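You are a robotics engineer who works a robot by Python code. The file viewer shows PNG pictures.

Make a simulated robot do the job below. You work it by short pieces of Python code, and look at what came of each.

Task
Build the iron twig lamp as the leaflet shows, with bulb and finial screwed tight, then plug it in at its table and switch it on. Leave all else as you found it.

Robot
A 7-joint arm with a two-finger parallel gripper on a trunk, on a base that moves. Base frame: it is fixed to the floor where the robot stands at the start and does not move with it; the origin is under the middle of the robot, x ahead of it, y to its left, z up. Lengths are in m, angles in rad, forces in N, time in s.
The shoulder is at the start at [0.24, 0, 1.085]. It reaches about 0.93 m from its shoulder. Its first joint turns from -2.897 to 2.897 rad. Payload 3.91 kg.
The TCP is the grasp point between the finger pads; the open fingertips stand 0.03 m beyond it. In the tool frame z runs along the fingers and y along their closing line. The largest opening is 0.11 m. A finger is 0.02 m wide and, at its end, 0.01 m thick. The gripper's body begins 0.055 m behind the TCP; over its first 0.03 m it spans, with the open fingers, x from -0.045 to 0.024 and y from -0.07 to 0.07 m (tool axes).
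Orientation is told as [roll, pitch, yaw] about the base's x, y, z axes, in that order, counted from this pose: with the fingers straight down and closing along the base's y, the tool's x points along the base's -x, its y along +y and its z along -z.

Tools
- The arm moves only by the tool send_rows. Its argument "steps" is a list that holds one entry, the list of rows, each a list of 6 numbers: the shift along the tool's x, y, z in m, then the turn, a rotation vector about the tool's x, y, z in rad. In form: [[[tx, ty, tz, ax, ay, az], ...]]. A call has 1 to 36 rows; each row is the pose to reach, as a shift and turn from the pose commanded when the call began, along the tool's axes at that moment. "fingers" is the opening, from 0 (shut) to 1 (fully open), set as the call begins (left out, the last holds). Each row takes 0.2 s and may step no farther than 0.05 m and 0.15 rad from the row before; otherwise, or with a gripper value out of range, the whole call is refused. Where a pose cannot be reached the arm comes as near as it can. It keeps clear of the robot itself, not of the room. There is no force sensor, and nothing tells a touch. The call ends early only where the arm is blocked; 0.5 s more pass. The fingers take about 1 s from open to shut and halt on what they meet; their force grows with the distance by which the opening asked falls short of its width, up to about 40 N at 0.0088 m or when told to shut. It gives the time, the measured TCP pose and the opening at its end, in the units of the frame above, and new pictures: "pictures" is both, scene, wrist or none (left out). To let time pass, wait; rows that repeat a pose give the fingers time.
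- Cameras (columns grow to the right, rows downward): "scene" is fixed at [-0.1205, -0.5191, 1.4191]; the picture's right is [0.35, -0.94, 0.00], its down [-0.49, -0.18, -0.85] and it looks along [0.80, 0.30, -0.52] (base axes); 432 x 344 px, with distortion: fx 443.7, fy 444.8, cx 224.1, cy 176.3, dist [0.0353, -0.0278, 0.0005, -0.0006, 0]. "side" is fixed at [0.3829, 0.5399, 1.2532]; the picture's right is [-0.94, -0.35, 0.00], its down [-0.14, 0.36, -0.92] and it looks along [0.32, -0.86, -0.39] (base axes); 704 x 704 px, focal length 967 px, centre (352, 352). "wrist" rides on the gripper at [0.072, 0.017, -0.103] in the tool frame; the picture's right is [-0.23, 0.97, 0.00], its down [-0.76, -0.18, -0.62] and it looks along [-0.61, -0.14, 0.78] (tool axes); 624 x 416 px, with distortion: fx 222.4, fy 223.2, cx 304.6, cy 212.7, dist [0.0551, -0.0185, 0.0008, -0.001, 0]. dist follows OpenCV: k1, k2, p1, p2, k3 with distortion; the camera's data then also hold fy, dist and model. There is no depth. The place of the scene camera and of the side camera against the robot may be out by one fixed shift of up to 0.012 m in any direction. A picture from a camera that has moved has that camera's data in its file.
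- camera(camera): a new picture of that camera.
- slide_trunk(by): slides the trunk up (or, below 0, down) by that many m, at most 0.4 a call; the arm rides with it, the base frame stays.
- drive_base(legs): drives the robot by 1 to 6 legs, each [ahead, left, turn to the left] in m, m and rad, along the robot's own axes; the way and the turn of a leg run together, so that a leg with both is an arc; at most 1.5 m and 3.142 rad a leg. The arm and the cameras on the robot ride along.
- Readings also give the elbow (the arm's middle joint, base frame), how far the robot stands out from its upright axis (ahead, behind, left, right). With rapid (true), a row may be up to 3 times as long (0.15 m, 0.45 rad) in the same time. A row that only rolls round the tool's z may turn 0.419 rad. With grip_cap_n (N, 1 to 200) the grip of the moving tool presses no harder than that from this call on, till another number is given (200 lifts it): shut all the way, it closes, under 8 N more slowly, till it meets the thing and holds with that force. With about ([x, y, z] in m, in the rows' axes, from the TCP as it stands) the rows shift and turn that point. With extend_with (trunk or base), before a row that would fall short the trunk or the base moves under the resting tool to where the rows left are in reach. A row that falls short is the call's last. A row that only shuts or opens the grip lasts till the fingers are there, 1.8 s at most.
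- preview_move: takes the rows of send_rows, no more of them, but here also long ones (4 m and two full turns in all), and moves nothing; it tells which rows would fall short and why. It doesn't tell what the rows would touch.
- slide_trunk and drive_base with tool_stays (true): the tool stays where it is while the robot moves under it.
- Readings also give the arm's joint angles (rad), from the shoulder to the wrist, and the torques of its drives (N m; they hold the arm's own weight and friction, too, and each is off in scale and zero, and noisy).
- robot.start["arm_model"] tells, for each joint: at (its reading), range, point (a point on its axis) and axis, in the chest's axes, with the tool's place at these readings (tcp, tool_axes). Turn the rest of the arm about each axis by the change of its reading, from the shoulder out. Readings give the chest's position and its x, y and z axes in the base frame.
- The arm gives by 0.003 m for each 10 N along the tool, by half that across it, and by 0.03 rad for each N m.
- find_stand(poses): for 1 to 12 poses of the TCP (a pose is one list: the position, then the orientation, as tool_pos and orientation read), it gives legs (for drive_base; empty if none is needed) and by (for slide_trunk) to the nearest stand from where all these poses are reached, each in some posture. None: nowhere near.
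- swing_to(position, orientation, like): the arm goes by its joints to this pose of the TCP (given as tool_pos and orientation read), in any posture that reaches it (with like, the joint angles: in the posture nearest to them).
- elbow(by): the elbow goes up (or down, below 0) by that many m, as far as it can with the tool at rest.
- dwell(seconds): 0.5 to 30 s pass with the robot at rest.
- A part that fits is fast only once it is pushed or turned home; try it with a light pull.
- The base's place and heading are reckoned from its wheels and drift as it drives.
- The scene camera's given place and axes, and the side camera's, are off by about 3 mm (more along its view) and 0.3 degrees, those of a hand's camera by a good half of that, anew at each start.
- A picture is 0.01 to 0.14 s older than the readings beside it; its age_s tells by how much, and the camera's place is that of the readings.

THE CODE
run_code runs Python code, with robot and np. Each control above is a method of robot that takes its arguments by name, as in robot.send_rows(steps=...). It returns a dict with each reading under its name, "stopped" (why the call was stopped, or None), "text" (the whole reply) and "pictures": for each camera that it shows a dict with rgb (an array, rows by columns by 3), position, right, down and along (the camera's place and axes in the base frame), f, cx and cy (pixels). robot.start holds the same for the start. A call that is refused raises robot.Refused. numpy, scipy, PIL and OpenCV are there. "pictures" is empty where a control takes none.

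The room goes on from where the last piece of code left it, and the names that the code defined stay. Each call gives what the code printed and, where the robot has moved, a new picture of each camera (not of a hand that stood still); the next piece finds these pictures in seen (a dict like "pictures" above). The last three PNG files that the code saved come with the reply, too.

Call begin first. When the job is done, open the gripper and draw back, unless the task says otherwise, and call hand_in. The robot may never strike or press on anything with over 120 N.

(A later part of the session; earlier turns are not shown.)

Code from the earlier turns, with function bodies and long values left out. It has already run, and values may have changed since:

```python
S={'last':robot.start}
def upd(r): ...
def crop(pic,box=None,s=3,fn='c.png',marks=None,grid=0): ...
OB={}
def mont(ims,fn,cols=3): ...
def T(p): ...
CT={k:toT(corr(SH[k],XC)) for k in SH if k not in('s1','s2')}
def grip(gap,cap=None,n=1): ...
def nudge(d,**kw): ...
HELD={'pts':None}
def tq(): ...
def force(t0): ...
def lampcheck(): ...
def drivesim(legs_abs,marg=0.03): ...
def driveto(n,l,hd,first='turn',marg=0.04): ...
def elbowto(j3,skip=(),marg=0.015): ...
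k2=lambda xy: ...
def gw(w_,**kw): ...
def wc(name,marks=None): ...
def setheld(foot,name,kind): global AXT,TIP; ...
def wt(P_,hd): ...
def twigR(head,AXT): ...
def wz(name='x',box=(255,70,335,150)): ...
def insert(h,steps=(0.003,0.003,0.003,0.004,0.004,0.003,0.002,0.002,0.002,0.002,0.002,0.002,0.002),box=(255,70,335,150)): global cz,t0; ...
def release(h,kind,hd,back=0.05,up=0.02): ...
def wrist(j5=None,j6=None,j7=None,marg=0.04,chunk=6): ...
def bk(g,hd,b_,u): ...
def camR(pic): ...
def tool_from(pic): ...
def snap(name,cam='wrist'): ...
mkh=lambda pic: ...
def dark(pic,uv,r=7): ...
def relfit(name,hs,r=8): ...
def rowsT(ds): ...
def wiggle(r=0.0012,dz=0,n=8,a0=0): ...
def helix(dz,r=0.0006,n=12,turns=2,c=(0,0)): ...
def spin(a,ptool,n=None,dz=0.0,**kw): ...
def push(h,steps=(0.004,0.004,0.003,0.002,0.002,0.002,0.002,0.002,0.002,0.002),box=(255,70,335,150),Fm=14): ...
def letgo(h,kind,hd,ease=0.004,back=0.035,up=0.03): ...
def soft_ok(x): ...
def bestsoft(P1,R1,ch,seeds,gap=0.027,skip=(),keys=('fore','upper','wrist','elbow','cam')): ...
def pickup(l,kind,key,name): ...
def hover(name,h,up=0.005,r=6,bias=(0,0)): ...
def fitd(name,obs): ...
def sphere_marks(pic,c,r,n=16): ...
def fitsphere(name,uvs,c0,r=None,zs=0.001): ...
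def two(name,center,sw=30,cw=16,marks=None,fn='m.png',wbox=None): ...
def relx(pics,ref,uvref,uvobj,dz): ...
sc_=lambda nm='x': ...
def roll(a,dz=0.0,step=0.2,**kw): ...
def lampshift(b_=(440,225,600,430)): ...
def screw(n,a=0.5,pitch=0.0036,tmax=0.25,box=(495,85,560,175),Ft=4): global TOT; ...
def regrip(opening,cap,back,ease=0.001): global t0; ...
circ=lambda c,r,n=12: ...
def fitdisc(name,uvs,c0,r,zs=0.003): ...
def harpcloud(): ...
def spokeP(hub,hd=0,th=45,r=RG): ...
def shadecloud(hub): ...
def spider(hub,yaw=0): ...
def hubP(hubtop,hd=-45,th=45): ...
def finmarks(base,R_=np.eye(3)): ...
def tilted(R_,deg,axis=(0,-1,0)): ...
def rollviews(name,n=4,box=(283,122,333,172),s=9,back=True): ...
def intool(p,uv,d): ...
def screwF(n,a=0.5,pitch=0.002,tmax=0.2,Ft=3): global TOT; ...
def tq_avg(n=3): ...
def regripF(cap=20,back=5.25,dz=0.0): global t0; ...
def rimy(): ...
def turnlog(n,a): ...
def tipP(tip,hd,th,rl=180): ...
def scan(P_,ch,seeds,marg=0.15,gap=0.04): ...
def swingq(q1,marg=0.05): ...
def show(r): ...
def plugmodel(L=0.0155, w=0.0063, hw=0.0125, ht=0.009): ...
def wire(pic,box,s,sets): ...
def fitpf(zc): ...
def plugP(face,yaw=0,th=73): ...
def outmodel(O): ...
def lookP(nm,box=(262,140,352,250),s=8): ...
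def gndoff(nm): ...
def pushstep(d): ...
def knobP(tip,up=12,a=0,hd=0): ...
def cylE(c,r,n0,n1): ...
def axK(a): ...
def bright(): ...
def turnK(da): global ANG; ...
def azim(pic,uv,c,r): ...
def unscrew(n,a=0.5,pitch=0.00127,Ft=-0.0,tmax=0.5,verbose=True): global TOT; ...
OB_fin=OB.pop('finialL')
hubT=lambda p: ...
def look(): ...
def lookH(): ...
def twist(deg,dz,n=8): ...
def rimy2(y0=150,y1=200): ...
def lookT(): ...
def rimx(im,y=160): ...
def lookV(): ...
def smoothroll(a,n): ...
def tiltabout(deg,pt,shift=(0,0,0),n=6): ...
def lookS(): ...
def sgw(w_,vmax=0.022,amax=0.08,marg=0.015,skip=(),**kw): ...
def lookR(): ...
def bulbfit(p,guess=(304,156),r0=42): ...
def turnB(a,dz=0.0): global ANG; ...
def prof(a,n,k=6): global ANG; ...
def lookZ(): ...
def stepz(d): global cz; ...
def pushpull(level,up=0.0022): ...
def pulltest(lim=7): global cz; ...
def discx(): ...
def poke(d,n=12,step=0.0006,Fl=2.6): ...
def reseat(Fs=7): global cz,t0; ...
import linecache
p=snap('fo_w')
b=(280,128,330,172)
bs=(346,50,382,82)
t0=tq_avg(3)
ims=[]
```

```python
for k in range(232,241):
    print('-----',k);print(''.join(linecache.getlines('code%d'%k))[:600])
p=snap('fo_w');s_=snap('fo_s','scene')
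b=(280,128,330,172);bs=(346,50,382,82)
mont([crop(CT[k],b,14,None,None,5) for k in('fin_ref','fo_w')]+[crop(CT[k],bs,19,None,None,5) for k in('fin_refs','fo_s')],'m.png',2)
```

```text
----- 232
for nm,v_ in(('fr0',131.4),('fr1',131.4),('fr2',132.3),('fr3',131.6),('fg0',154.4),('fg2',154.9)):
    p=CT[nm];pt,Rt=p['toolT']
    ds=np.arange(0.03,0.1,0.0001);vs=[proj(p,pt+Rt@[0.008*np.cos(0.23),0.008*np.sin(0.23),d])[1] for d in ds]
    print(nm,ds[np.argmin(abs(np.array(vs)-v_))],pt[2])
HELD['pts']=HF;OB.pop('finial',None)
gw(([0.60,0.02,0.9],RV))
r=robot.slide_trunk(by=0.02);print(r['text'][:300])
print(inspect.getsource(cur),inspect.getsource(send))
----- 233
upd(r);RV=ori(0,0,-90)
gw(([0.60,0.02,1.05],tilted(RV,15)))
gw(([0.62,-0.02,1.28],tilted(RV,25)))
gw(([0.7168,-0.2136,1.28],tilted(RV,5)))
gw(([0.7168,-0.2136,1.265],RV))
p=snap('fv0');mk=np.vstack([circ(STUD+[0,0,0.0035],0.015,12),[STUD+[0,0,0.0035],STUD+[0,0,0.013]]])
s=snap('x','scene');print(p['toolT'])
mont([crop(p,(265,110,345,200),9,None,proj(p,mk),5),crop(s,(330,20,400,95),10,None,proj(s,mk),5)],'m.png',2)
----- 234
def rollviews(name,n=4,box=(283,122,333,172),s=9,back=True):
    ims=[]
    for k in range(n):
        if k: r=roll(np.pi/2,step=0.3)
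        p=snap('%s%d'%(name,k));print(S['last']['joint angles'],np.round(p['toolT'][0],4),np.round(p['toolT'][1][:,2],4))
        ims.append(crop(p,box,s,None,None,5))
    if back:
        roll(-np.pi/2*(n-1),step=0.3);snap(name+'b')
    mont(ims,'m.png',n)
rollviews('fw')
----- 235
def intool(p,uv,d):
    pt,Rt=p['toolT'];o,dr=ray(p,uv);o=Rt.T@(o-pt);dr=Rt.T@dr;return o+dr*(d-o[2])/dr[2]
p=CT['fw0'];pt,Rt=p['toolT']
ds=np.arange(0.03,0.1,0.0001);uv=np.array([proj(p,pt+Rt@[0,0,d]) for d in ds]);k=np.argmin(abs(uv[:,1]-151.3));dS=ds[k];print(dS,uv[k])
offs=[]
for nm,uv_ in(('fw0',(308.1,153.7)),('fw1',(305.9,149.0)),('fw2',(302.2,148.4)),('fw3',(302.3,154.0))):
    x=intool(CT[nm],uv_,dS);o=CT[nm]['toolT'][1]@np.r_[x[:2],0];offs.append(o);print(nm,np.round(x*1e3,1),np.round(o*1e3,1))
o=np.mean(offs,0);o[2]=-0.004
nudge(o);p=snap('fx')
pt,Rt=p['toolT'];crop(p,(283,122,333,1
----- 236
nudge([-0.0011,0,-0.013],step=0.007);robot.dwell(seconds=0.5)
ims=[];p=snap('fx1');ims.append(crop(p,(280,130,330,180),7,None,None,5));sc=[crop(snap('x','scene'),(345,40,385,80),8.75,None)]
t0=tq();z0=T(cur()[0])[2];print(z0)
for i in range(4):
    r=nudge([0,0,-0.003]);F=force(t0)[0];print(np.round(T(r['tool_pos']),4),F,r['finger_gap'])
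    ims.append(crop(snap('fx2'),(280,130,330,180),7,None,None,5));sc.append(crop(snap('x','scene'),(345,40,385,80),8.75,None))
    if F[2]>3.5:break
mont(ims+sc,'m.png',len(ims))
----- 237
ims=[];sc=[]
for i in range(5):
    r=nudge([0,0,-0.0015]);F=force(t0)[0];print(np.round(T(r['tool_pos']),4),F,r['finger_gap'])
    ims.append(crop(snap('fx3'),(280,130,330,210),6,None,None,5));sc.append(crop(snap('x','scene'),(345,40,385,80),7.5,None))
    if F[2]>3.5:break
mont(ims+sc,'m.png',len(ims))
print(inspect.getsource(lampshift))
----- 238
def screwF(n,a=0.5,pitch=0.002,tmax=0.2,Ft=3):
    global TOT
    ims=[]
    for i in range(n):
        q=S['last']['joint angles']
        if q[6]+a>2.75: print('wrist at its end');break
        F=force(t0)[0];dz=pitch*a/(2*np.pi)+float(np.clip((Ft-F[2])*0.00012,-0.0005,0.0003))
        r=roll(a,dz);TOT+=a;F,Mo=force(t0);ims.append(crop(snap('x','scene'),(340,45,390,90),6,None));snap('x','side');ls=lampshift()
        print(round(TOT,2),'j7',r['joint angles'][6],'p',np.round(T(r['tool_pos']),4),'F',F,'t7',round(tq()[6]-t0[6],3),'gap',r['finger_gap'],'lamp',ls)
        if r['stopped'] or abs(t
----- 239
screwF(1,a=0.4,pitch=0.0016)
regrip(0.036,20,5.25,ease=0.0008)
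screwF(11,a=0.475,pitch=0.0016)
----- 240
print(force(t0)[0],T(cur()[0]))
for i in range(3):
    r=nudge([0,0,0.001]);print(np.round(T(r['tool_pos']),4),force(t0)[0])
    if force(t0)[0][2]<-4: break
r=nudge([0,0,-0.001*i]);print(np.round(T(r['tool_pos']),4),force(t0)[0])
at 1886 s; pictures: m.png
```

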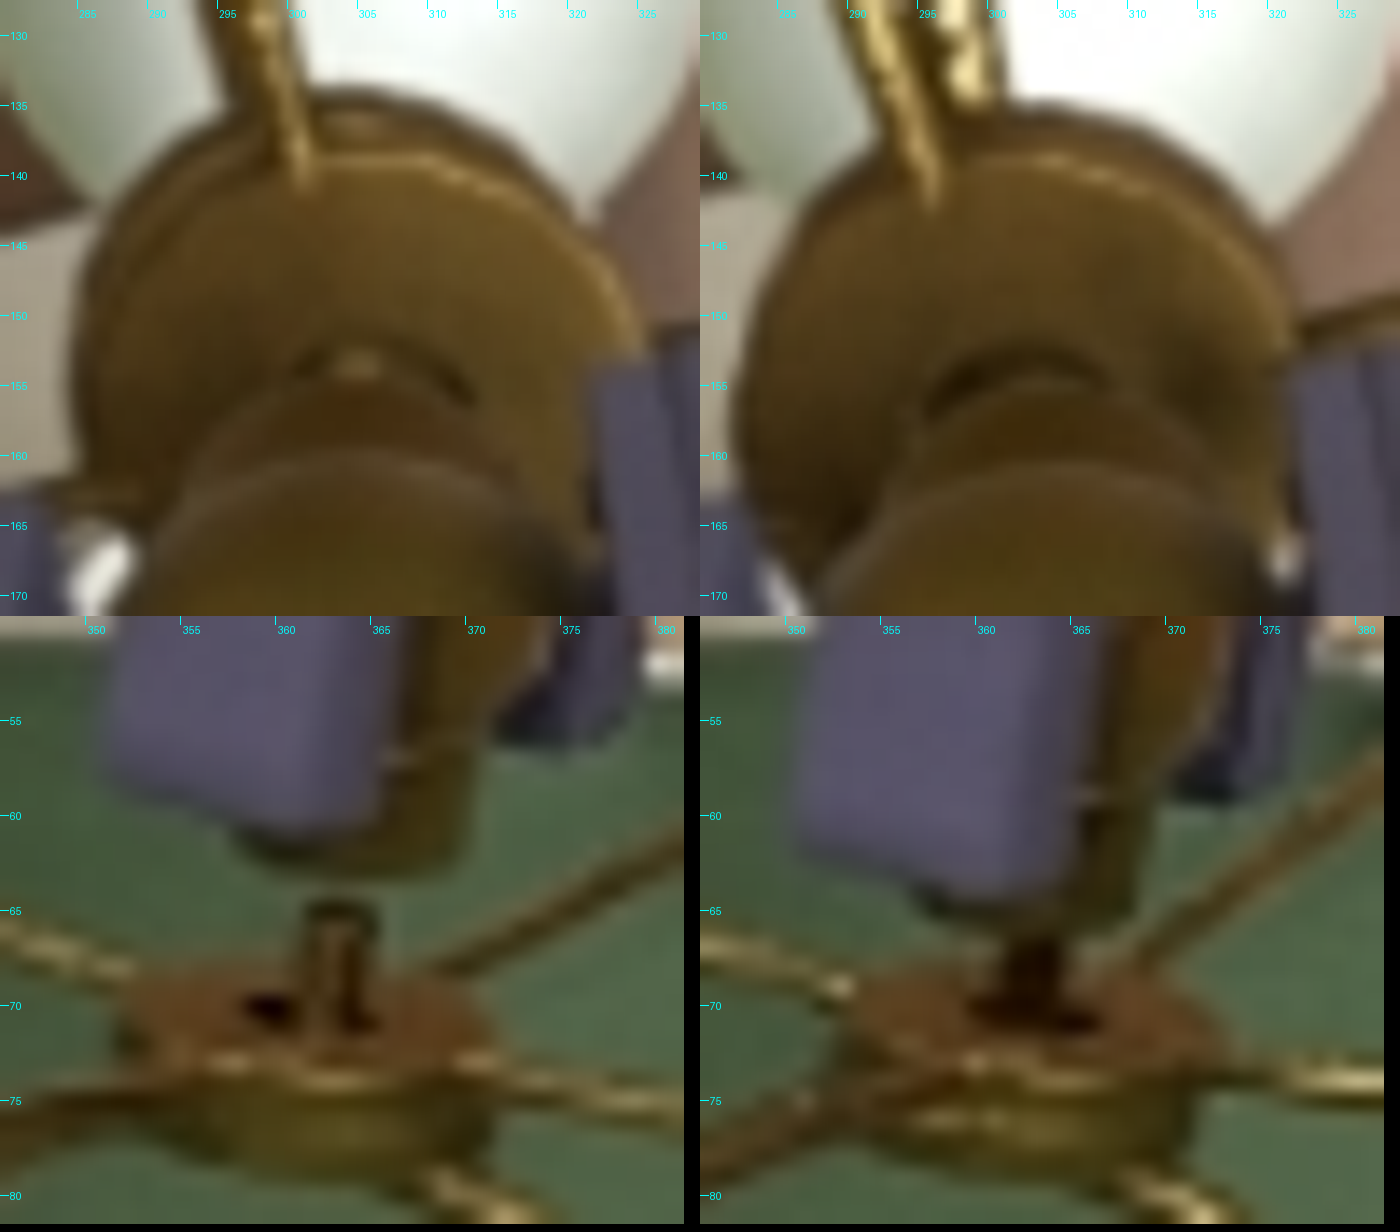

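```python
r=nudge([0,0,0.002]);r=nudge([0.0013,-0.0013,0]);upd(robot.dwell(seconds=0.7))
snap('fo_w');snap('fo_s','scene');ims=[crop(CT['fo_w'],b,9,None,None,5)];sc=[crop(CT['fo_s'],bs,12.5,None,None,5)]
for i in range(12):
    r=nudge([0,0,-0.0008]);F=force(t0)[0];print(np.round(T(r['tool_pos']),4),F)
    if F[2]>2.8: break
snap('fo_w');snap('fo_s','scene');ims.append(crop(CT['fo_w'],b,9,None,None,5));sc.append(crop(CT['fo_s'],bs,12.5,None,None,5))
mont(ims+sc,'m.png',2)
```

```text
[ 0.7175 -0.2132  1.2418] [-0.4 -0.1 -1. ]
[ 0.7178 -0.2141  1.2396] [-0.2 -0.2  0.4]
[ 0.7177 -0.214   1.2397] [-0.2 -0.   0. ]
[ 0.7176 -0.2127  1.2387] [-0.1 -0.4  0.9]
[ 0.7181 -0.2122  1.237 ] [-0.2 -0.2  0.5]
[ 0.7181 -0.2122  1.2371] [0.  0.1 0.4]
[ 0.7176 -0.2127  1.2351] [-1.  -0.1 -1. ]
[ 0.7176 -0.2127  1.2351] [-0.2  0.   1.2]
[ 0.7176 -0.2127  1.2351] [ 0.6 -0.6  3.7]
at 1891 s; pictures: scene, wrist, side, m.png
```

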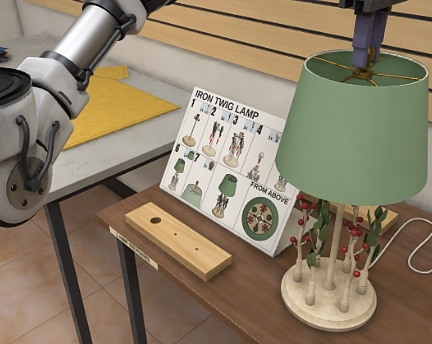

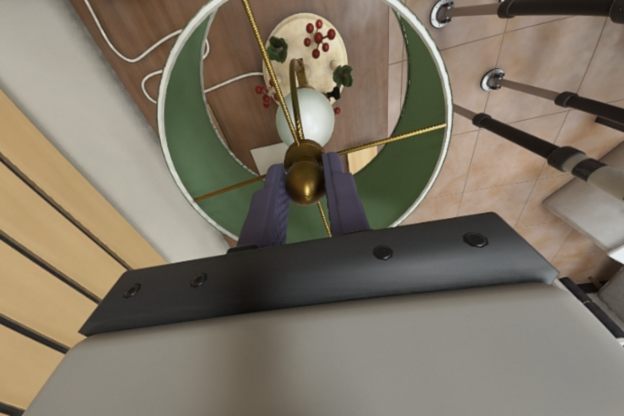

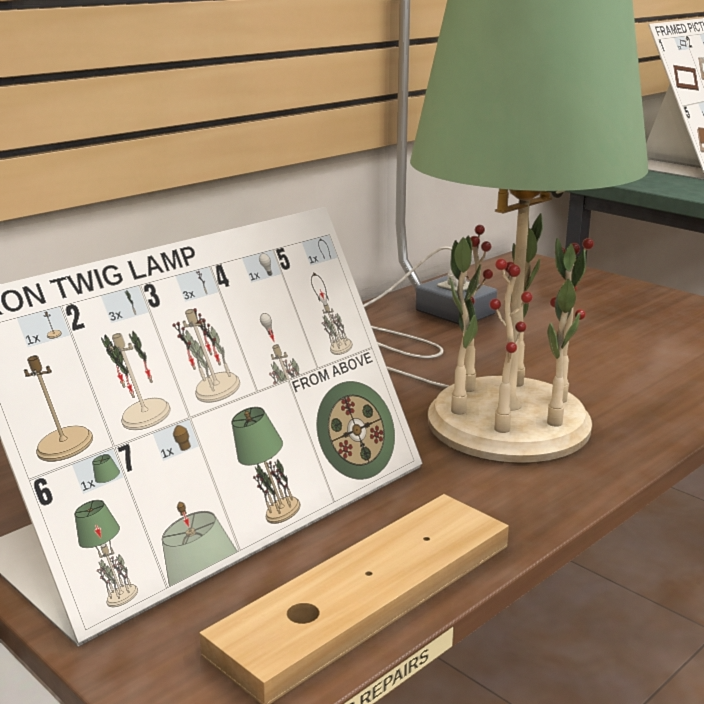

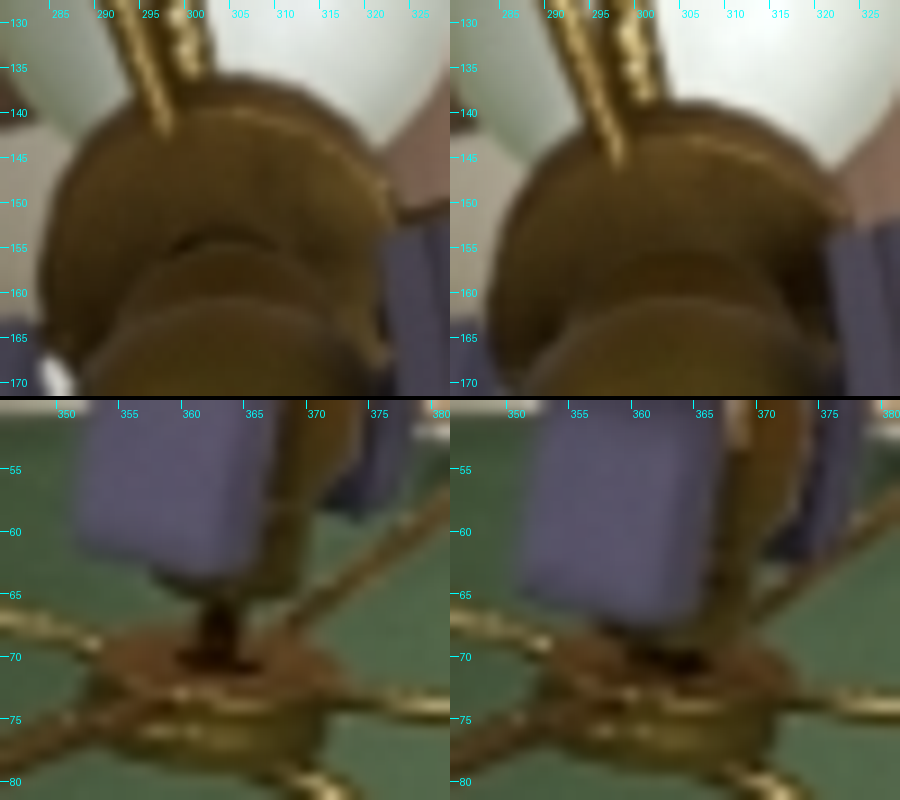

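```python
TOT=0
screwF(11,a=0.48,pitch=0.00127,Ft=3)
```

```text
0.48 j7 -2.182 p [ 0.7175 -0.2128  1.235 ] F [ 1.9 -0.1  3.3] t7 0.053 gap 0.0239 lamp [0.0, -0.2, -0.2, -3.5]
0.96 j7 -1.719 p [ 0.7173 -0.2126  1.2347] F [1.5 0.5 2.5] t7 0.053 gap 0.0239 lamp [0.0, -0.2, -0.2, -3.5]
1.44 j7 -1.25 p [ 0.7176 -0.2131  1.2346] F [2.4 0.6 3.5] t7 0.033 gap 0.0239 lamp [0.0, -0.2, -0.3, 1.9]
1.92 j7 -0.768 p [ 0.7171 -0.2128  1.2364] F [0.9 1.8 3.5] t7 0.043 gap 0.0239 lamp [0.0, -0.2, -0.3, 1.9]
2.4 j7 -0.283 p [ 0.717  -0.2125  1.2363] F [1.2 0.6 3.6] t7 -0.057 gap 0.0239 lamp [0.0, -0.2, -0.3, 1.8]
2.88 j7 0.202 p [ 0.7168 -0.2122  1.2351] F [0.7 1.6 3.4] t7 0.053 gap 0.0239 lamp [0.0, -0.2, -0.3, 1.8]
3.36 j7 0.663 p [ 0.7164 -0.2116  1.2345] F [ 2.5 -0.3  4.1] t7 0.043 gap 0.0239 lamp [0.0, -0.2, -0.3, 1.9]
3.84 j7 1.154 p [ 0.7167 -0.2116  1.2344] F [1.2 0.3 3.3] t7 0.023 gap 0.0239 lamp [0.0, -0.2, -0.3, 1.9]
4.32 j7 1.637 p [ 0.7164 -0.2117  1.2344] F [ 1.4 -0.5  3.8] t7 0.053 gap 0.0239 lamp [0.0, -0.2, -0.3, 1.9]
4.8 j7 2.115 p [ 0.7159 -0.2117  1.2343] F [ 1.8 -0.9  3.9] t7 0.063 gap 0.0239 lamp [0.0, -0.2, -0.3, 1.8]
5.28 j7 2.587 p [ 0.7168 -0.2119  1.2342] F [2.5 0.1 3.5] t7 -0.017 gap 0.0239 lamp [0.0, -0.2, -0.3, 1.8]
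at 1902 s; pictures: scene, wrist, side, m.png
```

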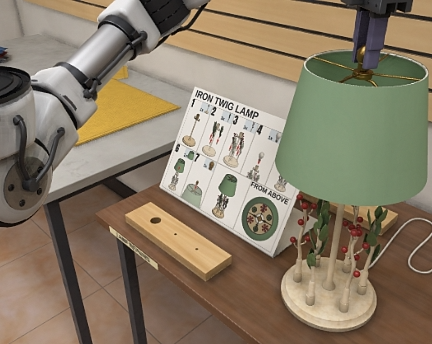

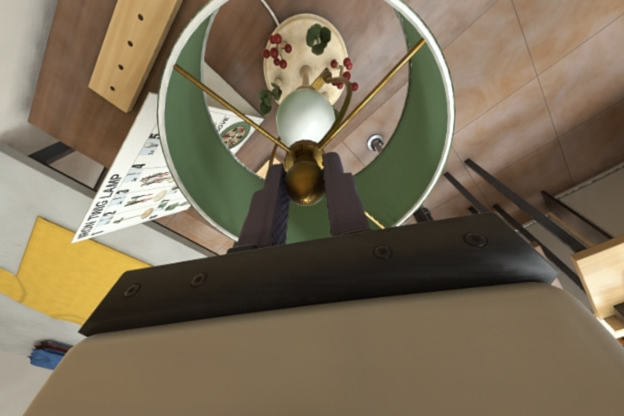

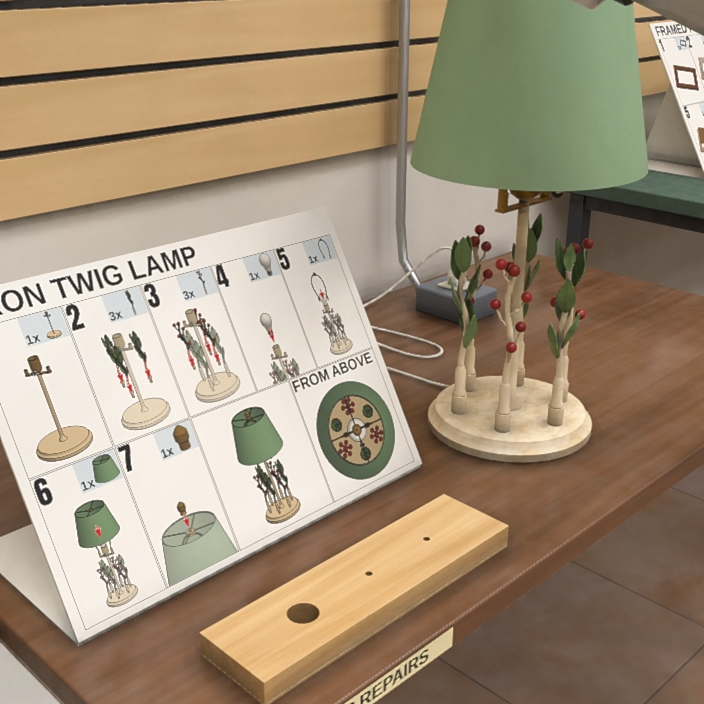

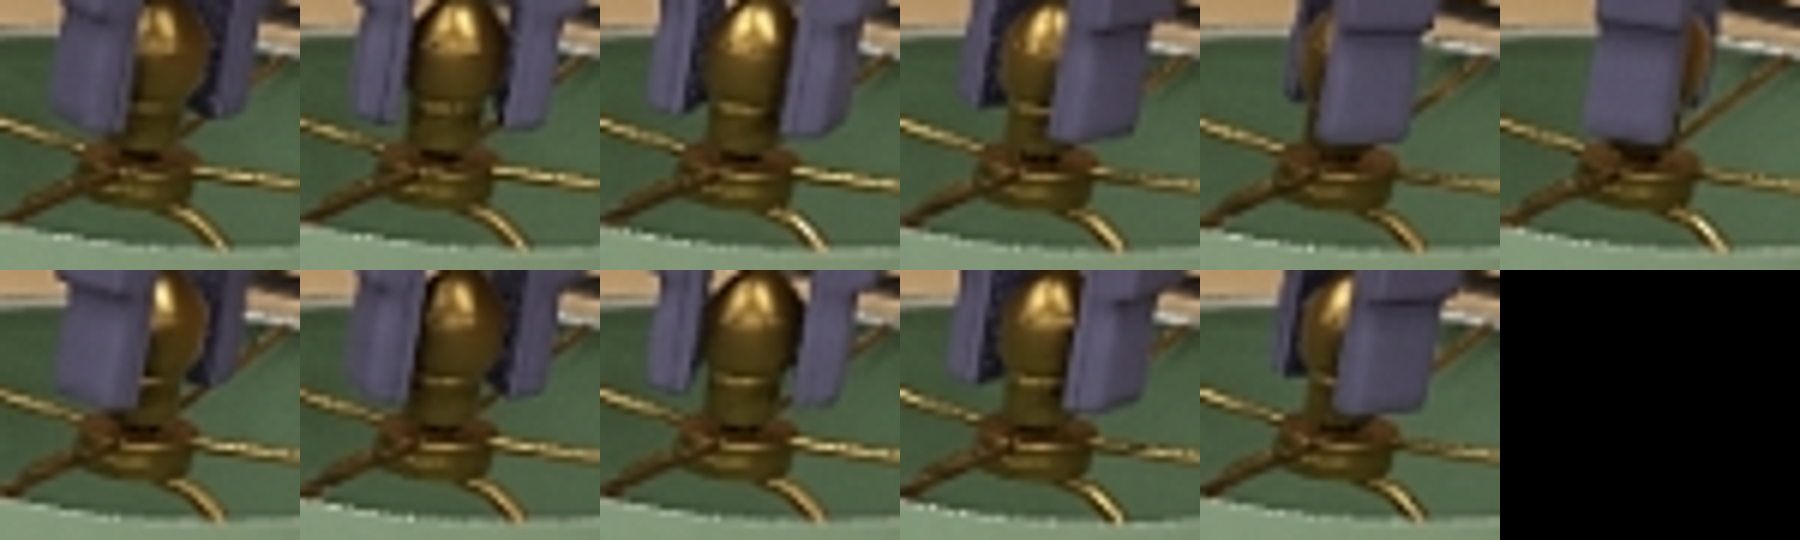

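```python
nudge([0.0004,0,0.0008])
regripF(20,back=5.25)
screwF(11,a=0.475,pitch=0.00127,Ft=2)
regripF(20,back=5.22,dz=0.0005)
screwF(11,a=0.475,pitch=0.00127,Ft=2)
```

```text
regripped 0.0236 [-0.426, 2.087, 1.389, 1.363, -2.051, -1.833, -2.594] [ 0.7166 -0.2123  1.2339] (array([-0.2,  0.1,  0.1]), array([-0.01, -0.05, -0.03]))
5.76 j7 -2.145 p [ 0.7163 -0.2122  1.2338] F [0.6 0.  2.4] t7 0.053 gap 0.0236 lamp [0.0, -0.2, -0.3, 1.9]
6.23 j7 -1.684 p [ 0.7167 -0.212   1.2337] F [1.3 0.  0.3] t7 0.003 gap 0.0236 lamp [0.0, -0.2, -0.3, -3.3]
6.71 j7 -1.223 p [ 0.7197 -0.2131  1.2345] F [ 1.9 -0.2  0. ] t7 0.023 gap 0.0236 lamp [0.0, -0.2, -0.3, -3.5]
7.18 j7 -0.757 p [ 0.7193 -0.2131  1.2344] F [2.5 0.5 2.3] t7 -0.067 gap 0.0236 lamp [0.0, -0.2, -0.3, -3.4]
7.65 j7 -0.279 p [ 0.7178 -0.2127  1.2336] F [2.2 1.1 3.2] t7 0.013 gap 0.0236 lamp [0.0, -0.2, -0.3, 1.9]
8.13 j7 0.195 p [ 0.7175 -0.2125  1.2335] F [3.  0.1 3.7] t7 -0.067 gap 0.0236 lamp [0.0, -0.2, -0.3, 1.9]
8.6 j7 0.675 p [ 0.7177 -0.2126  1.2334] F [ 2.4 -0.5  0.9] t7 0.003 gap 0.0236 lamp [0.0, -0.2, -0.3, 1.8]
9.08 j7 1.14 p [ 0.7165 -0.2129  1.2334] F [2.3 0.2 3.1] t7 -0.067 gap 0.0236 lamp [0.0, -0.2, -0.3, 1.9]
9.55 j7 1.616 p [ 0.7165 -0.2127  1.2333] F [2.2 0.2 3.7] t7 0.013 gap 0.0236 lamp [0.0, -0.2, -0.3, 1.8]
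10.03 j7 2.093 p [ 0.7187 -0.2139  1.2332] F [2.4 0.  3.5] t7 0.033 gap 0.0236 lamp [0.0, -0.2, -0.3, 1.8]
10.5 j7 2.56 p [ 0.7184 -0.2139  1.2331] F [ 3.1 -0.4  0.5] t7 -0.037 gap 0.0236 lamp [0.0, -0.2, -0.3, 1.9]
regripped 0.0239 [-0.422, 2.079, 1.375, 1.361, -2.04, -1.845, -2.595] [ 0.7168 -0.2129  1.2347] (array([-0.2, -0.1,  0.9]), array([ 0.03,  0.01, -0.01]))
10.98 j7 -2.147 p [ 0.7167 -0.2127  1.2346] F [0.3 0.6 0.2] t7 -0.03 gap 0.0239 lamp [0.0, -0.2, -0.3, 1.8]
11.45 j7 -1.681 p [ 0.7176 -0.2134  1.2349] F [ 1.9 -0.4  0.7] t7 -0.01 gap 0.0239 lamp [0.0, -0.2, -0.3, 1.8]
11.93 j7 -1.222 p [ 0.7174 -0.2133  1.2348] F [ 1.6 -0.4  3.8] t7 0.06 gap 0.0239 lamp [0.0, -0.2, -0.3, -3.4]
12.4 j7 -0.745 p [ 0.7176 -0.2134  1.2347] F [2.4 0.1 1.1] t7 -0.06 gap 0.0239 lamp [0.0, -0.2, -0.3, -3.4]
12.88 j7 -0.279 p [ 0.7176 -0.2142  1.2333] F [ 3.3 -0.1  3.7] t7 -0.07 gap 0.0239 lamp [0.0, -0.2, -0.3, -3.5]
13.35 j7 0.195 p [ 0.7174 -0.2146  1.2333] F [2.4 0.1 4. ] t7 0.01 gap 0.0239 lamp [0.0, -0.2, -0.3, -3.6]
13.83 j7 0.668 p [ 0.717  -0.214   1.2331] F [ 2.2 -0.3  1.6] t7 -0.07 gap 0.0239 lamp [0.0, -0.2, -0.3, -3.3]
14.3 j7 1.152 p [ 0.7161 -0.2131  1.2336] F [1.  0.8 2.7] t7 0.01 gap 0.0239 lamp [0.0, -0.2, -0.3, 1.9]
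14.78 j7 1.614 p [ 0.7162 -0.2133  1.2335] F [ 3.9 -0.8  4. ] t7 -0.03 gap 0.0239 lamp [0.0, -0.2, -0.3, 1.9]
15.25 j7 2.098 p [ 0.7163 -0.2131  1.2334] F [ 2.  -0.8  4. ] t7 0.03 gap 0.0239 lamp [0.0, -0.2, -0.3, 1.9]
15.73 j7 2.573 p [ 0.7169 -0.214   1.2336] F [ 1.8 -0.6  0.6] t7 -0.05 gap 0.0239 lamp [0.0, -0.2, -0.3, -3.3]
at 1942 s; pictures: scene, wrist, side, m.png
```

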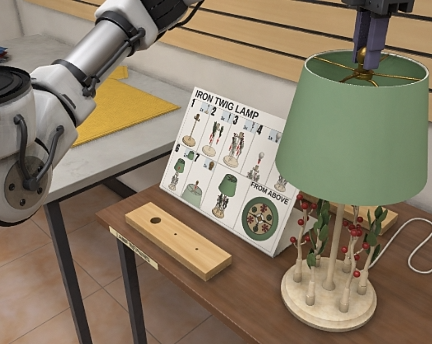

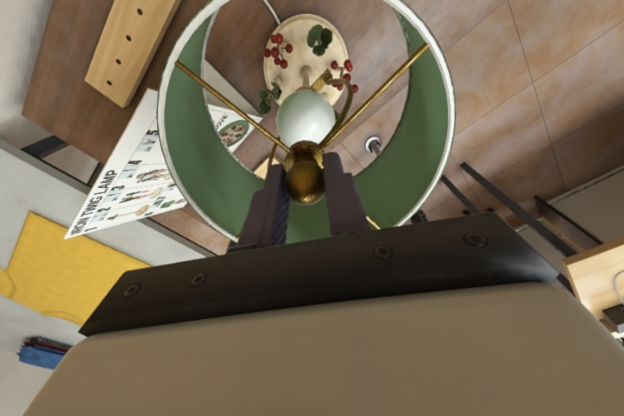

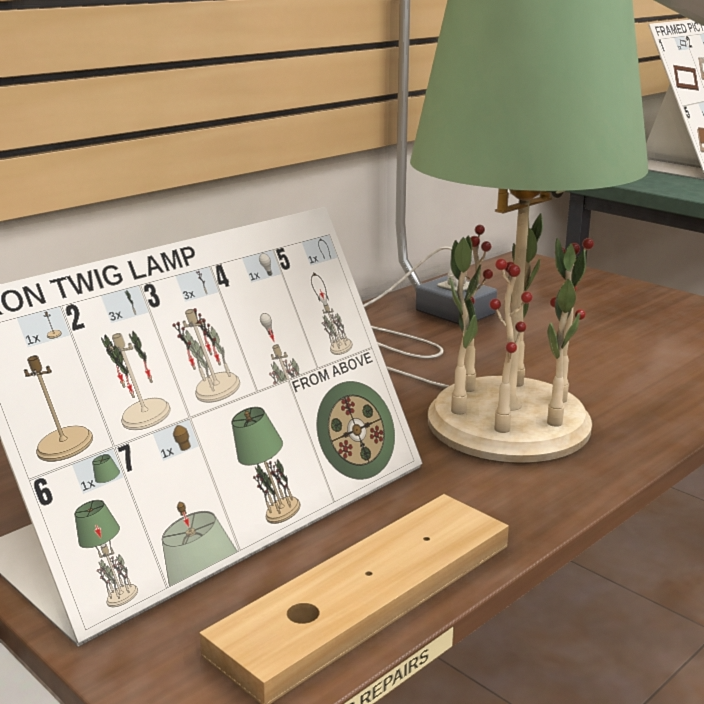

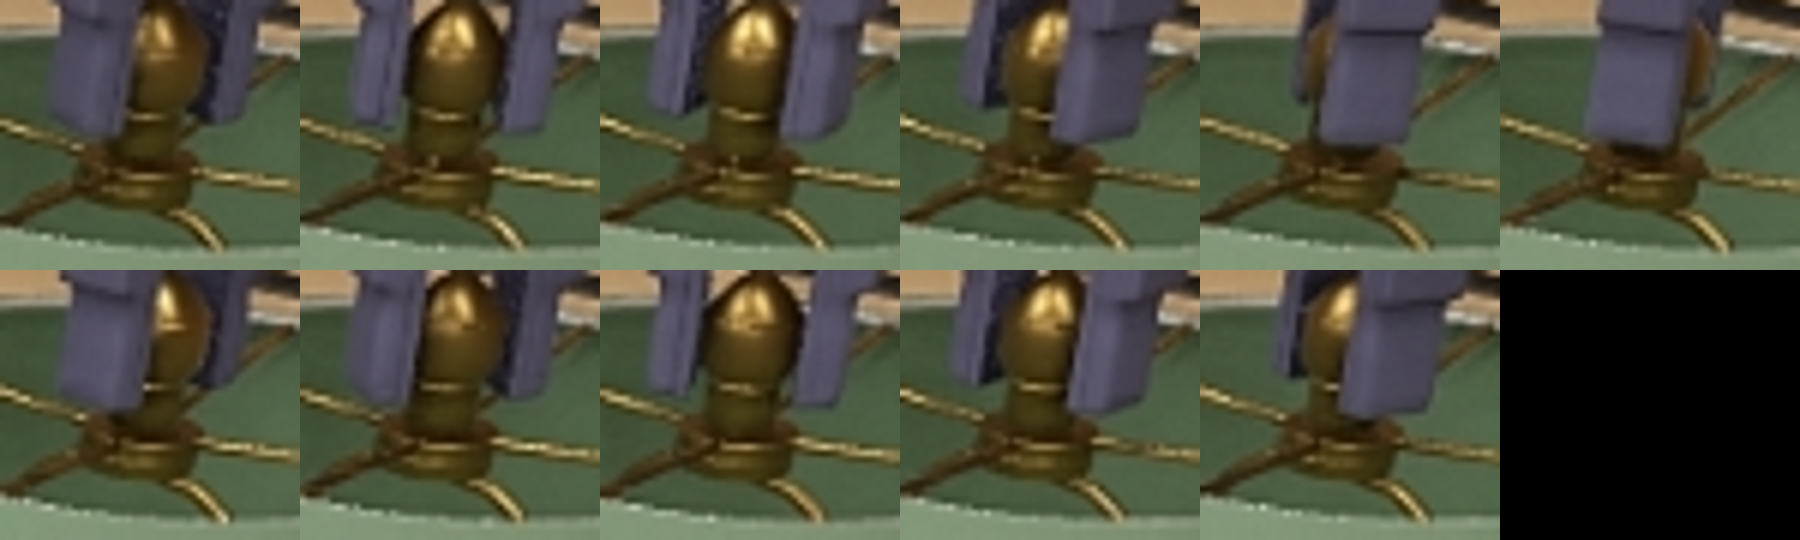

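```python
regripF(20,back=5.22,dz=-0.0005)
screwF(11,a=0.475,pitch=0.00127,Ft=2)
if abs(tq()[6]-t0[6])<0.17:
    regripF(20,back=5.22,dz=0.0005)
    screwF(13,a=0.4,pitch=0.00127,Ft=2)
```

```text
regripped 0.0234 [-0.426, 2.08, 1.381, 1.367, -2.044, -1.836, -2.592] [ 0.7169 -0.2137  1.2335] (array([-0.2,  0.2, -0.7]), array([-0.04, -0.06, -0.01]))
16.2 j7 -2.14 p [ 0.7186 -0.2123  1.2329] F [ 0.7 -0.1  2.2] t7 0.007 gap 0.0234 lamp [0.0, -0.2, -0.3, 1.8]
16.68 j7 -1.684 p [ 0.7163 -0.2128  1.233 ] F [1.4 0.  2.3] t7 -0.073 gap 0.0234 lamp [0.0, -0.2, -0.3, 1.9]
17.15 j7 -1.222 p [ 0.7162 -0.2128  1.2329] F [ 1.4 -0.9  2.7] t7 0.057 gap 0.0234 lamp [0.0, -0.2, -0.3, 1.9]
17.63 j7 -0.745 p [ 0.7159 -0.2128  1.2328] F [ 2.  -0.6  3. ] t7 0.067 gap 0.0234 lamp [0.0, -0.2, -0.3, 1.8]
18.11 j7 -0.276 p [ 0.7163 -0.2132  1.2327] F [2.8 1.3 3. ] t7 -0.073 gap 0.0234 lamp [0.0, -0.2, -0.3, 1.8]
18.58 j7 0.199 p [ 0.7161 -0.2133  1.2327] F [ 1.1  0.2 -0.5] t7 -0.013 gap 0.0234 lamp [0.0, -0.2, -0.3, 1.9]
19.06 j7 0.681 p [ 0.7163 -0.213   1.2325] F [2.2 0.4 1.9] t7 0.027 gap 0.0234 lamp [0.0, -0.2, -0.3, 1.8]
19.53 j7 1.155 p [ 0.7163 -0.2127  1.2325] F [0.6 0.8 2.5] t7 0.067 gap 0.0234 lamp [0.0, -0.2, -0.3, 2.0]
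20.01 j7 1.63 p [ 0.7179 -0.2129  1.2324] F [1.3 1.2 2.6] t7 0.047 gap 0.0234 lamp [0.0, -0.2, -0.3, 1.8]
20.48 j7 2.112 p [ 0.7183 -0.2127  1.2323] F [ 1.  -0.3  2.9] t7 0.057 gap 0.0234 lamp [0.0, -0.2, -0.3, 1.9]
20.96 j7 2.571 p [ 0.718  -0.213   1.2322] F [1.7 1.1 0.2] t7 -0.023 gap 0.0234 lamp [0.0, -0.2, -0.3, 1.9]
regripped 0.0235 [-0.428, 2.093, 1.396, 1.365, -2.054, -1.826, -2.578] [ 0.7171 -0.2132  1.2326] (array([ 0.2, -0.2, -0.1]), array([ 0.03,  0.01, -0.01]))
21.36 j7 -2.204 p [ 0.7166 -0.213   1.2325] F [0.9 0.6 0. ] t7 0.023 gap 0.0235 lamp [0.0, -0.2, -0.3, 1.8]
21.76 j7 -1.815 p [ 0.7169 -0.2132  1.2325] F [1.  0.7 0.1] t7 0.003 gap 0.0235 lamp [0.0, -0.2, -0.3, -3.3]
22.16 j7 -1.431 p [ 0.7174 -0.2139  1.2319] F [1.5 0.4 2.5] t7 0.013 gap 0.0235 lamp [0.0, -0.2, -0.3, 1.9]
22.56 j7 -1.038 p [ 0.7177 -0.2139  1.2318] F [2.1 0.6 2. ] t7 0.073 gap 0.0235 lamp [0.0, -0.2, -0.3, -3.3]
22.96 j7 -0.639 p [ 0.7171 -0.2137  1.2317] F [ 1.2 -0.4  1.9] t7 0.083 gap 0.0235 lamp [0.0, -0.2, -0.3, 1.8]
23.36 j7 -0.248 p [ 0.717  -0.2135  1.2317] F [ 2.7 -0.   2.9] t7 -0.037 gap 0.0235 lamp [0.0, -0.2, -0.3, 1.8]
23.75 j7 0.162 p [ 0.7172 -0.2137  1.2316] F [2.6 0.  3.3] t7 -0.037 gap 0.0235 lamp [0.0, -0.2, -0.3, 1.7]
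24.15 j7 0.567 p [ 0.7173 -0.2123  1.2318] F [2.  1.4 1.8] t7 0.053 gap 0.0235 lamp [0.0, -0.2, -0.3, -3.5]
24.55 j7 0.958 p [ 0.7169 -0.2119  1.2316] F [2.8 0.3 3. ] t7 0.003 gap 0.0235 lamp [0.0, -0.2, -0.3, -3.5]
24.95 j7 1.358 p [ 0.7174 -0.2127  1.2321] F [ 2.  -0.9  1.8] t7 0.113 gap 0.0235 lamp [0.0, -0.2, -0.3, -3.6]
25.35 j7 1.752 p [ 0.7171 -0.2129  1.2315] F [ 1.6  0.2 -0.3] t7 0.123 gap 0.0235 lamp [0.0, -0.2, -0.3, -3.6]
25.75 j7 2.162 p [ 0.7173 -0.2129  1.2314] F [1.6 0.2 2. ] t7 0.113 gap 0.0235 lamp [0.0, -0.2, -0.3, -3.9]
26.15 j7 2.55 p [ 0.7175 -0.2131  1.2313] F [1.9 0.  2.9] t7 0.123 gap 0.0235 lamp [0.0, -0.2, -0.3, -3.9]
at 1981 s; pictures: scene, wrist, side, m.png
```

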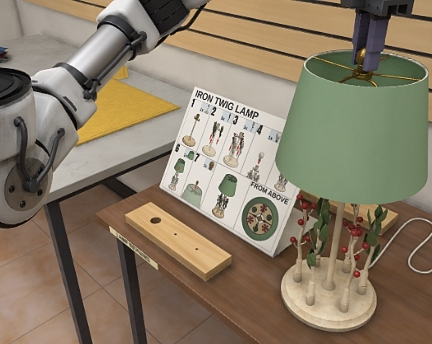

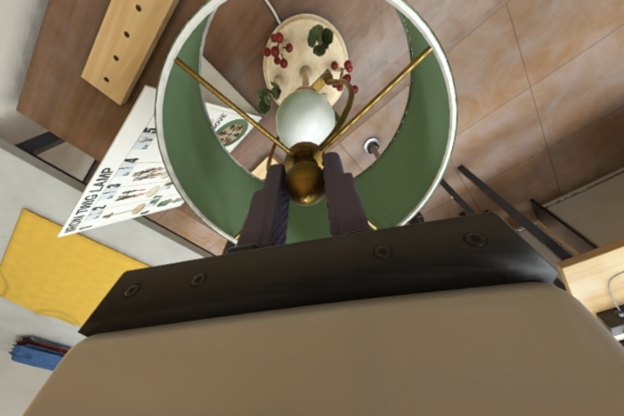

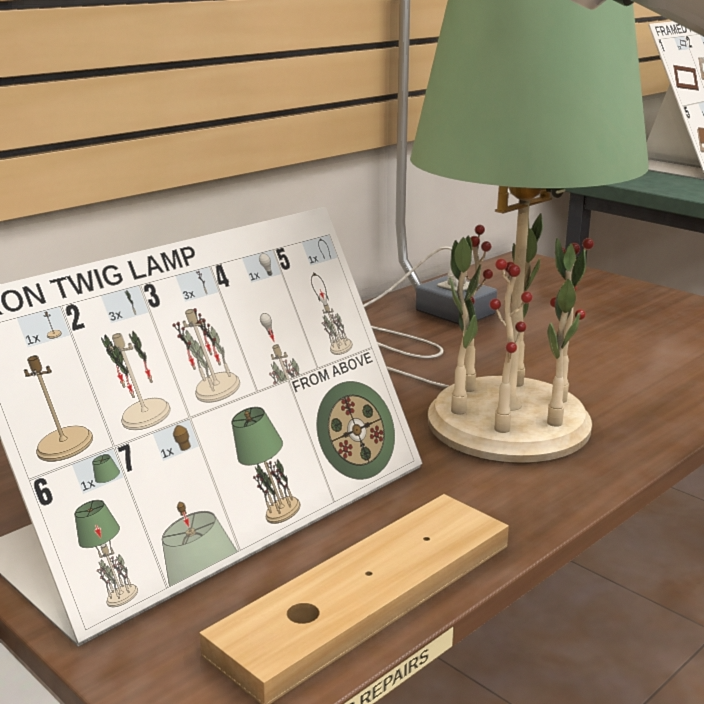

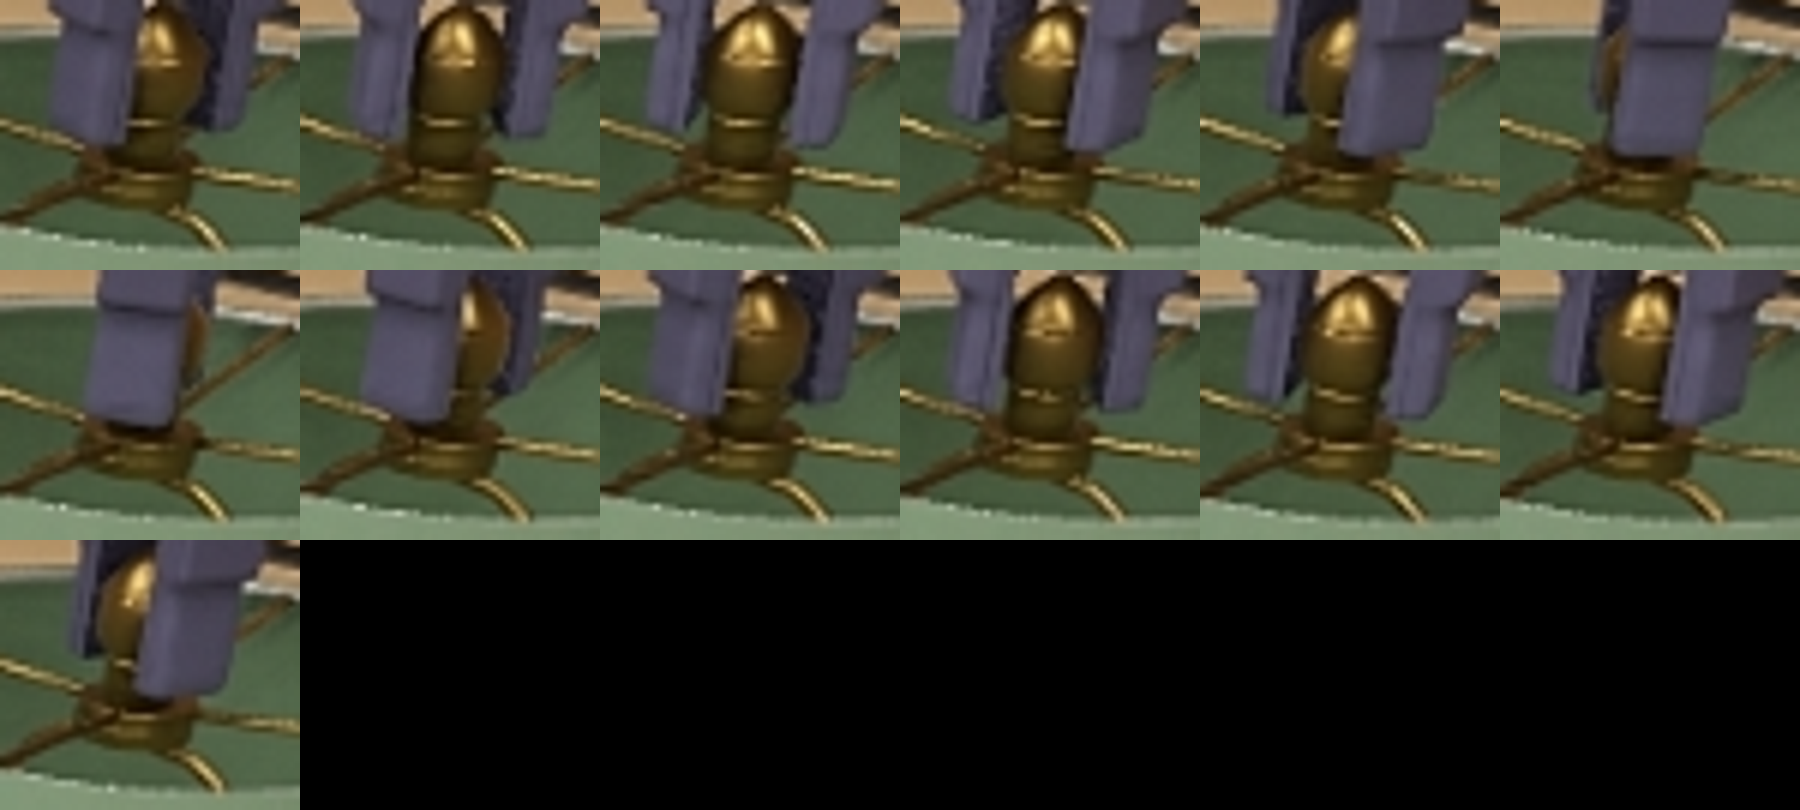

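```python
snap('x','side');print(rimy2(),rimx(CT['x']['rgb']))
regripF(35,back=5.0,dz=0.001);snap('x','side');print(rimy2(),rimx(CT['x']['rgb']))
def tighten(n,a,tmax=0.5,Ft=1.5):
    global TOT
    v=[]
    for i in range(n):
        if S['last']['joint angles'][6]+a>2.75: print('wrist end');break
        F=force(t0)[0];r=roll(a,float(np.clip((Ft-F[2])*0.0001,-0.0004,0.0003)));TOT+=a;t_=float(tq()[6]-t0[6]);v.append(round(t_,2));snap('x','side');ls=lampshift()
        if abs(t_)>tmax or max(map(abs,ls[:2]))>1.5 or r['stopped']: print('stop');break
    print(round(TOT,2),v,np.mean(v).round(3),r['finger_gap'],'j7',r['joint angles'][6],np.round(T(r['tool_pos']),4),force(t0)[0],rimy2(),ls)
for k in range(3): tighten(6,0.1)
```

```text
[177.5, 181.1, 183.7, 184.6, 181.4] (np.int64(417), np.int64(647))
regripped 0.0235 [-0.428, 2.073, 1.375, 1.372, -2.035, -1.836, -2.388] [ 0.7183 -0.2118  1.2304] (array([-0. , -0.5,  0.4]), array([0.05, 0.02, 0.1 ]))
[180.4, 184.1, 186.5, 187.2, 183.9] (np.int64(413), np.int64(646))
26.75 [0.18, 0.25, 0.29, 0.27, 0.29, 0.25] 0.255 0.0235 j7 -1.826 [ 0.7183 -0.2117  1.2303] [ 1.4 -0.3  2.1] [178.2, 181.6, 184.2, 184.9, 181.8] [0.0, -0.2, -0.3, -4.0]
27.36 [0.29, 0.29, 0.35, 0.35, 0.37, 0.35] 0.333 0.0235 j7 -1.241 [ 0.7178 -0.213   1.2312] [1.5 0.  0.7] [178.6, 182.4, 184.7, 185.5, 182.4] [0.0, -0.2, -0.3, -3.9]
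27.96 [0.35, 0.29, 0.29, 0.39, 0.25, 0.24] 0.302 0.0235 j7 -0.654 [ 0.7173 -0.2126  1.2318] [3.  0.1 2.5] [180.4, 184.0, 186.5, 187.2, 183.8] [0.0, -0.2, -0.3, -3.3]
at 2001 s; pictures: scene, wrist, side
```

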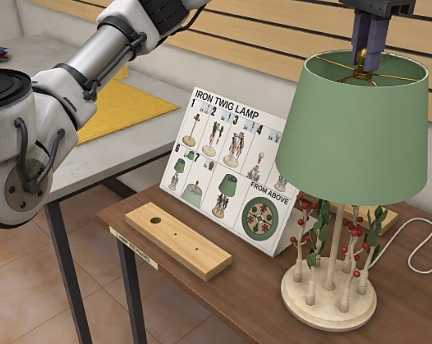

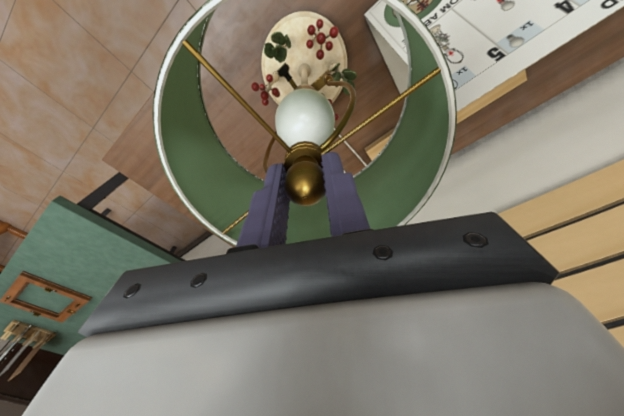

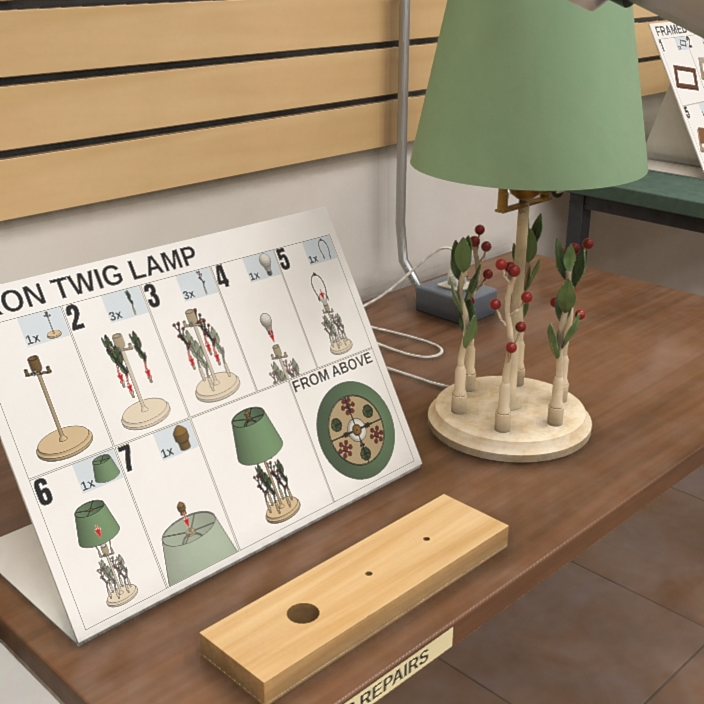

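```python
for cap in (200,200,22,12):
    grip(0,cap=cap,n=2);print('cap',cap,end=' ');tighten(8,0.08)
p=snap('ft2');print(bright())
```

```text
cap 200 28.6 [0.27, 0.37, 0.33, 0.27, 0.29, 0.32, 0.42, 0.34] 0.326 0.0233 j7 -0.012 [ 0.7174 -0.2129  1.2317] [ 2.1 -0.6  0.4] [179.4, 183.0, 185.5, 186.3, 183.0] [0.0, -0.2, -0.3, -3.8]
cap 200 29.23 [0.32, 0.33, 0.37, 0.42, 0.33, 0.25, 0.35, 0.47] 0.355 0.0237 j7 0.621 [ 0.7172 -0.2127  1.2316] [ 1.5 -0.2  0.2] [178.0, 181.5, 184.1, 185.1, 181.8] [0.0, -0.2, -0.3, -3.9]
cap 22 29.87 [0.26, 0.21, 0.21, 0.21, 0.27, 0.22, 0.21, 0.25] 0.23 0.0237 j7 1.264 [ 0.716  -0.2141  1.2296] [ 1.7 -0.5 -0.3] [176.1, 179.5, 181.9, 182.9, 179.3] [0.0, -0.3, -0.3, -4.4]
cap 12 30.51 [0.19, 0.18, 0.12, 0.18, 0.21, 0.22, 0.11, 0.15] 0.17 0.0241 j7 1.909 [ 0.7157 -0.2134  1.2296] [ 2.8 -1.   0.8] [179.1, 182.6, 185.0, 185.8, 182.6] [0.0, -0.2, -0.3, -3.8]
(array([118., 134., 101.]), array([216., 192., 158.]))
at 2021 s; pictures: scene, wrist, side
```

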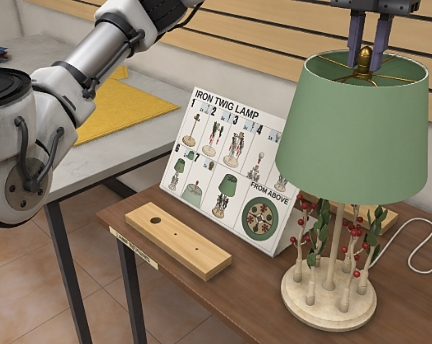

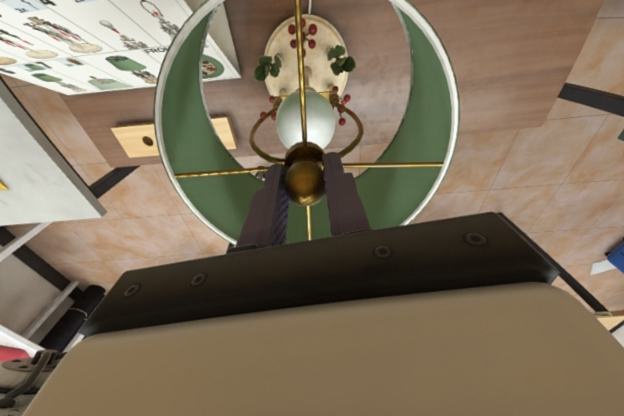

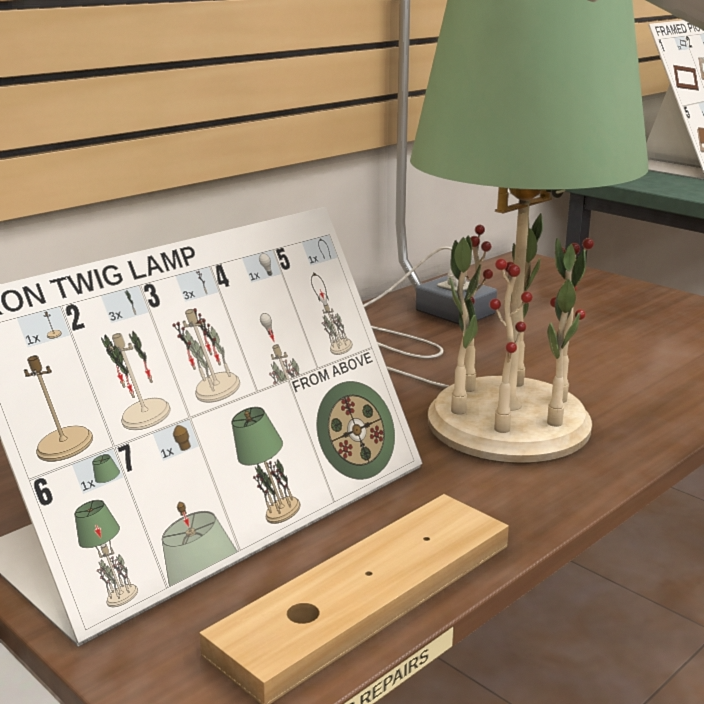

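```python
snap('ft_s0','side');snap('ft_c0','scene')
r=grip(0.04,cap=20,n=3);upd(robot.dwell(seconds=1))
snap('x','side');print(rimy2(),rimx(CT['x']['rgb']))
HELD['pts']=None
r=nudge([0,0,0.04],step=0.008);OB['finialL']=OB_fin
a=snap('x','side');s_=snap('x3','scene');p=snap('fdone');print(rimy2(),rimx(a['rgb']),lampshift(),bright())
mont([crop(CT['now_side'],(485,170,575,220),7,None,None,10),crop(CT['ft_s0'],(485,170,575,220),7,None,None,10),crop(a,(485,170,575,220),7,None,None,10),crop(CT['now_scene'],(335,35,395,90),10,None,None,5),crop(CT['ft_c0'],(335,35,395,90),10,None,None,5),crop(s_,(335,35,395,90),10,None,None,5)],'m.png',3)
```

```text
[180.2, 183.6, 186.3, 187.0, 183.6] (np.int64(415), np.int64(646))
[180.2, 183.6, 186.2, 187.0, 183.6] (np.int64(414), np.int64(646)) [0.0, -0.3, -0.3, -3.4] (array([117., 133.,  99.]), array([216., 193., 159.]))
at 2025 s; pictures: scene, wrist, side, m.png
```

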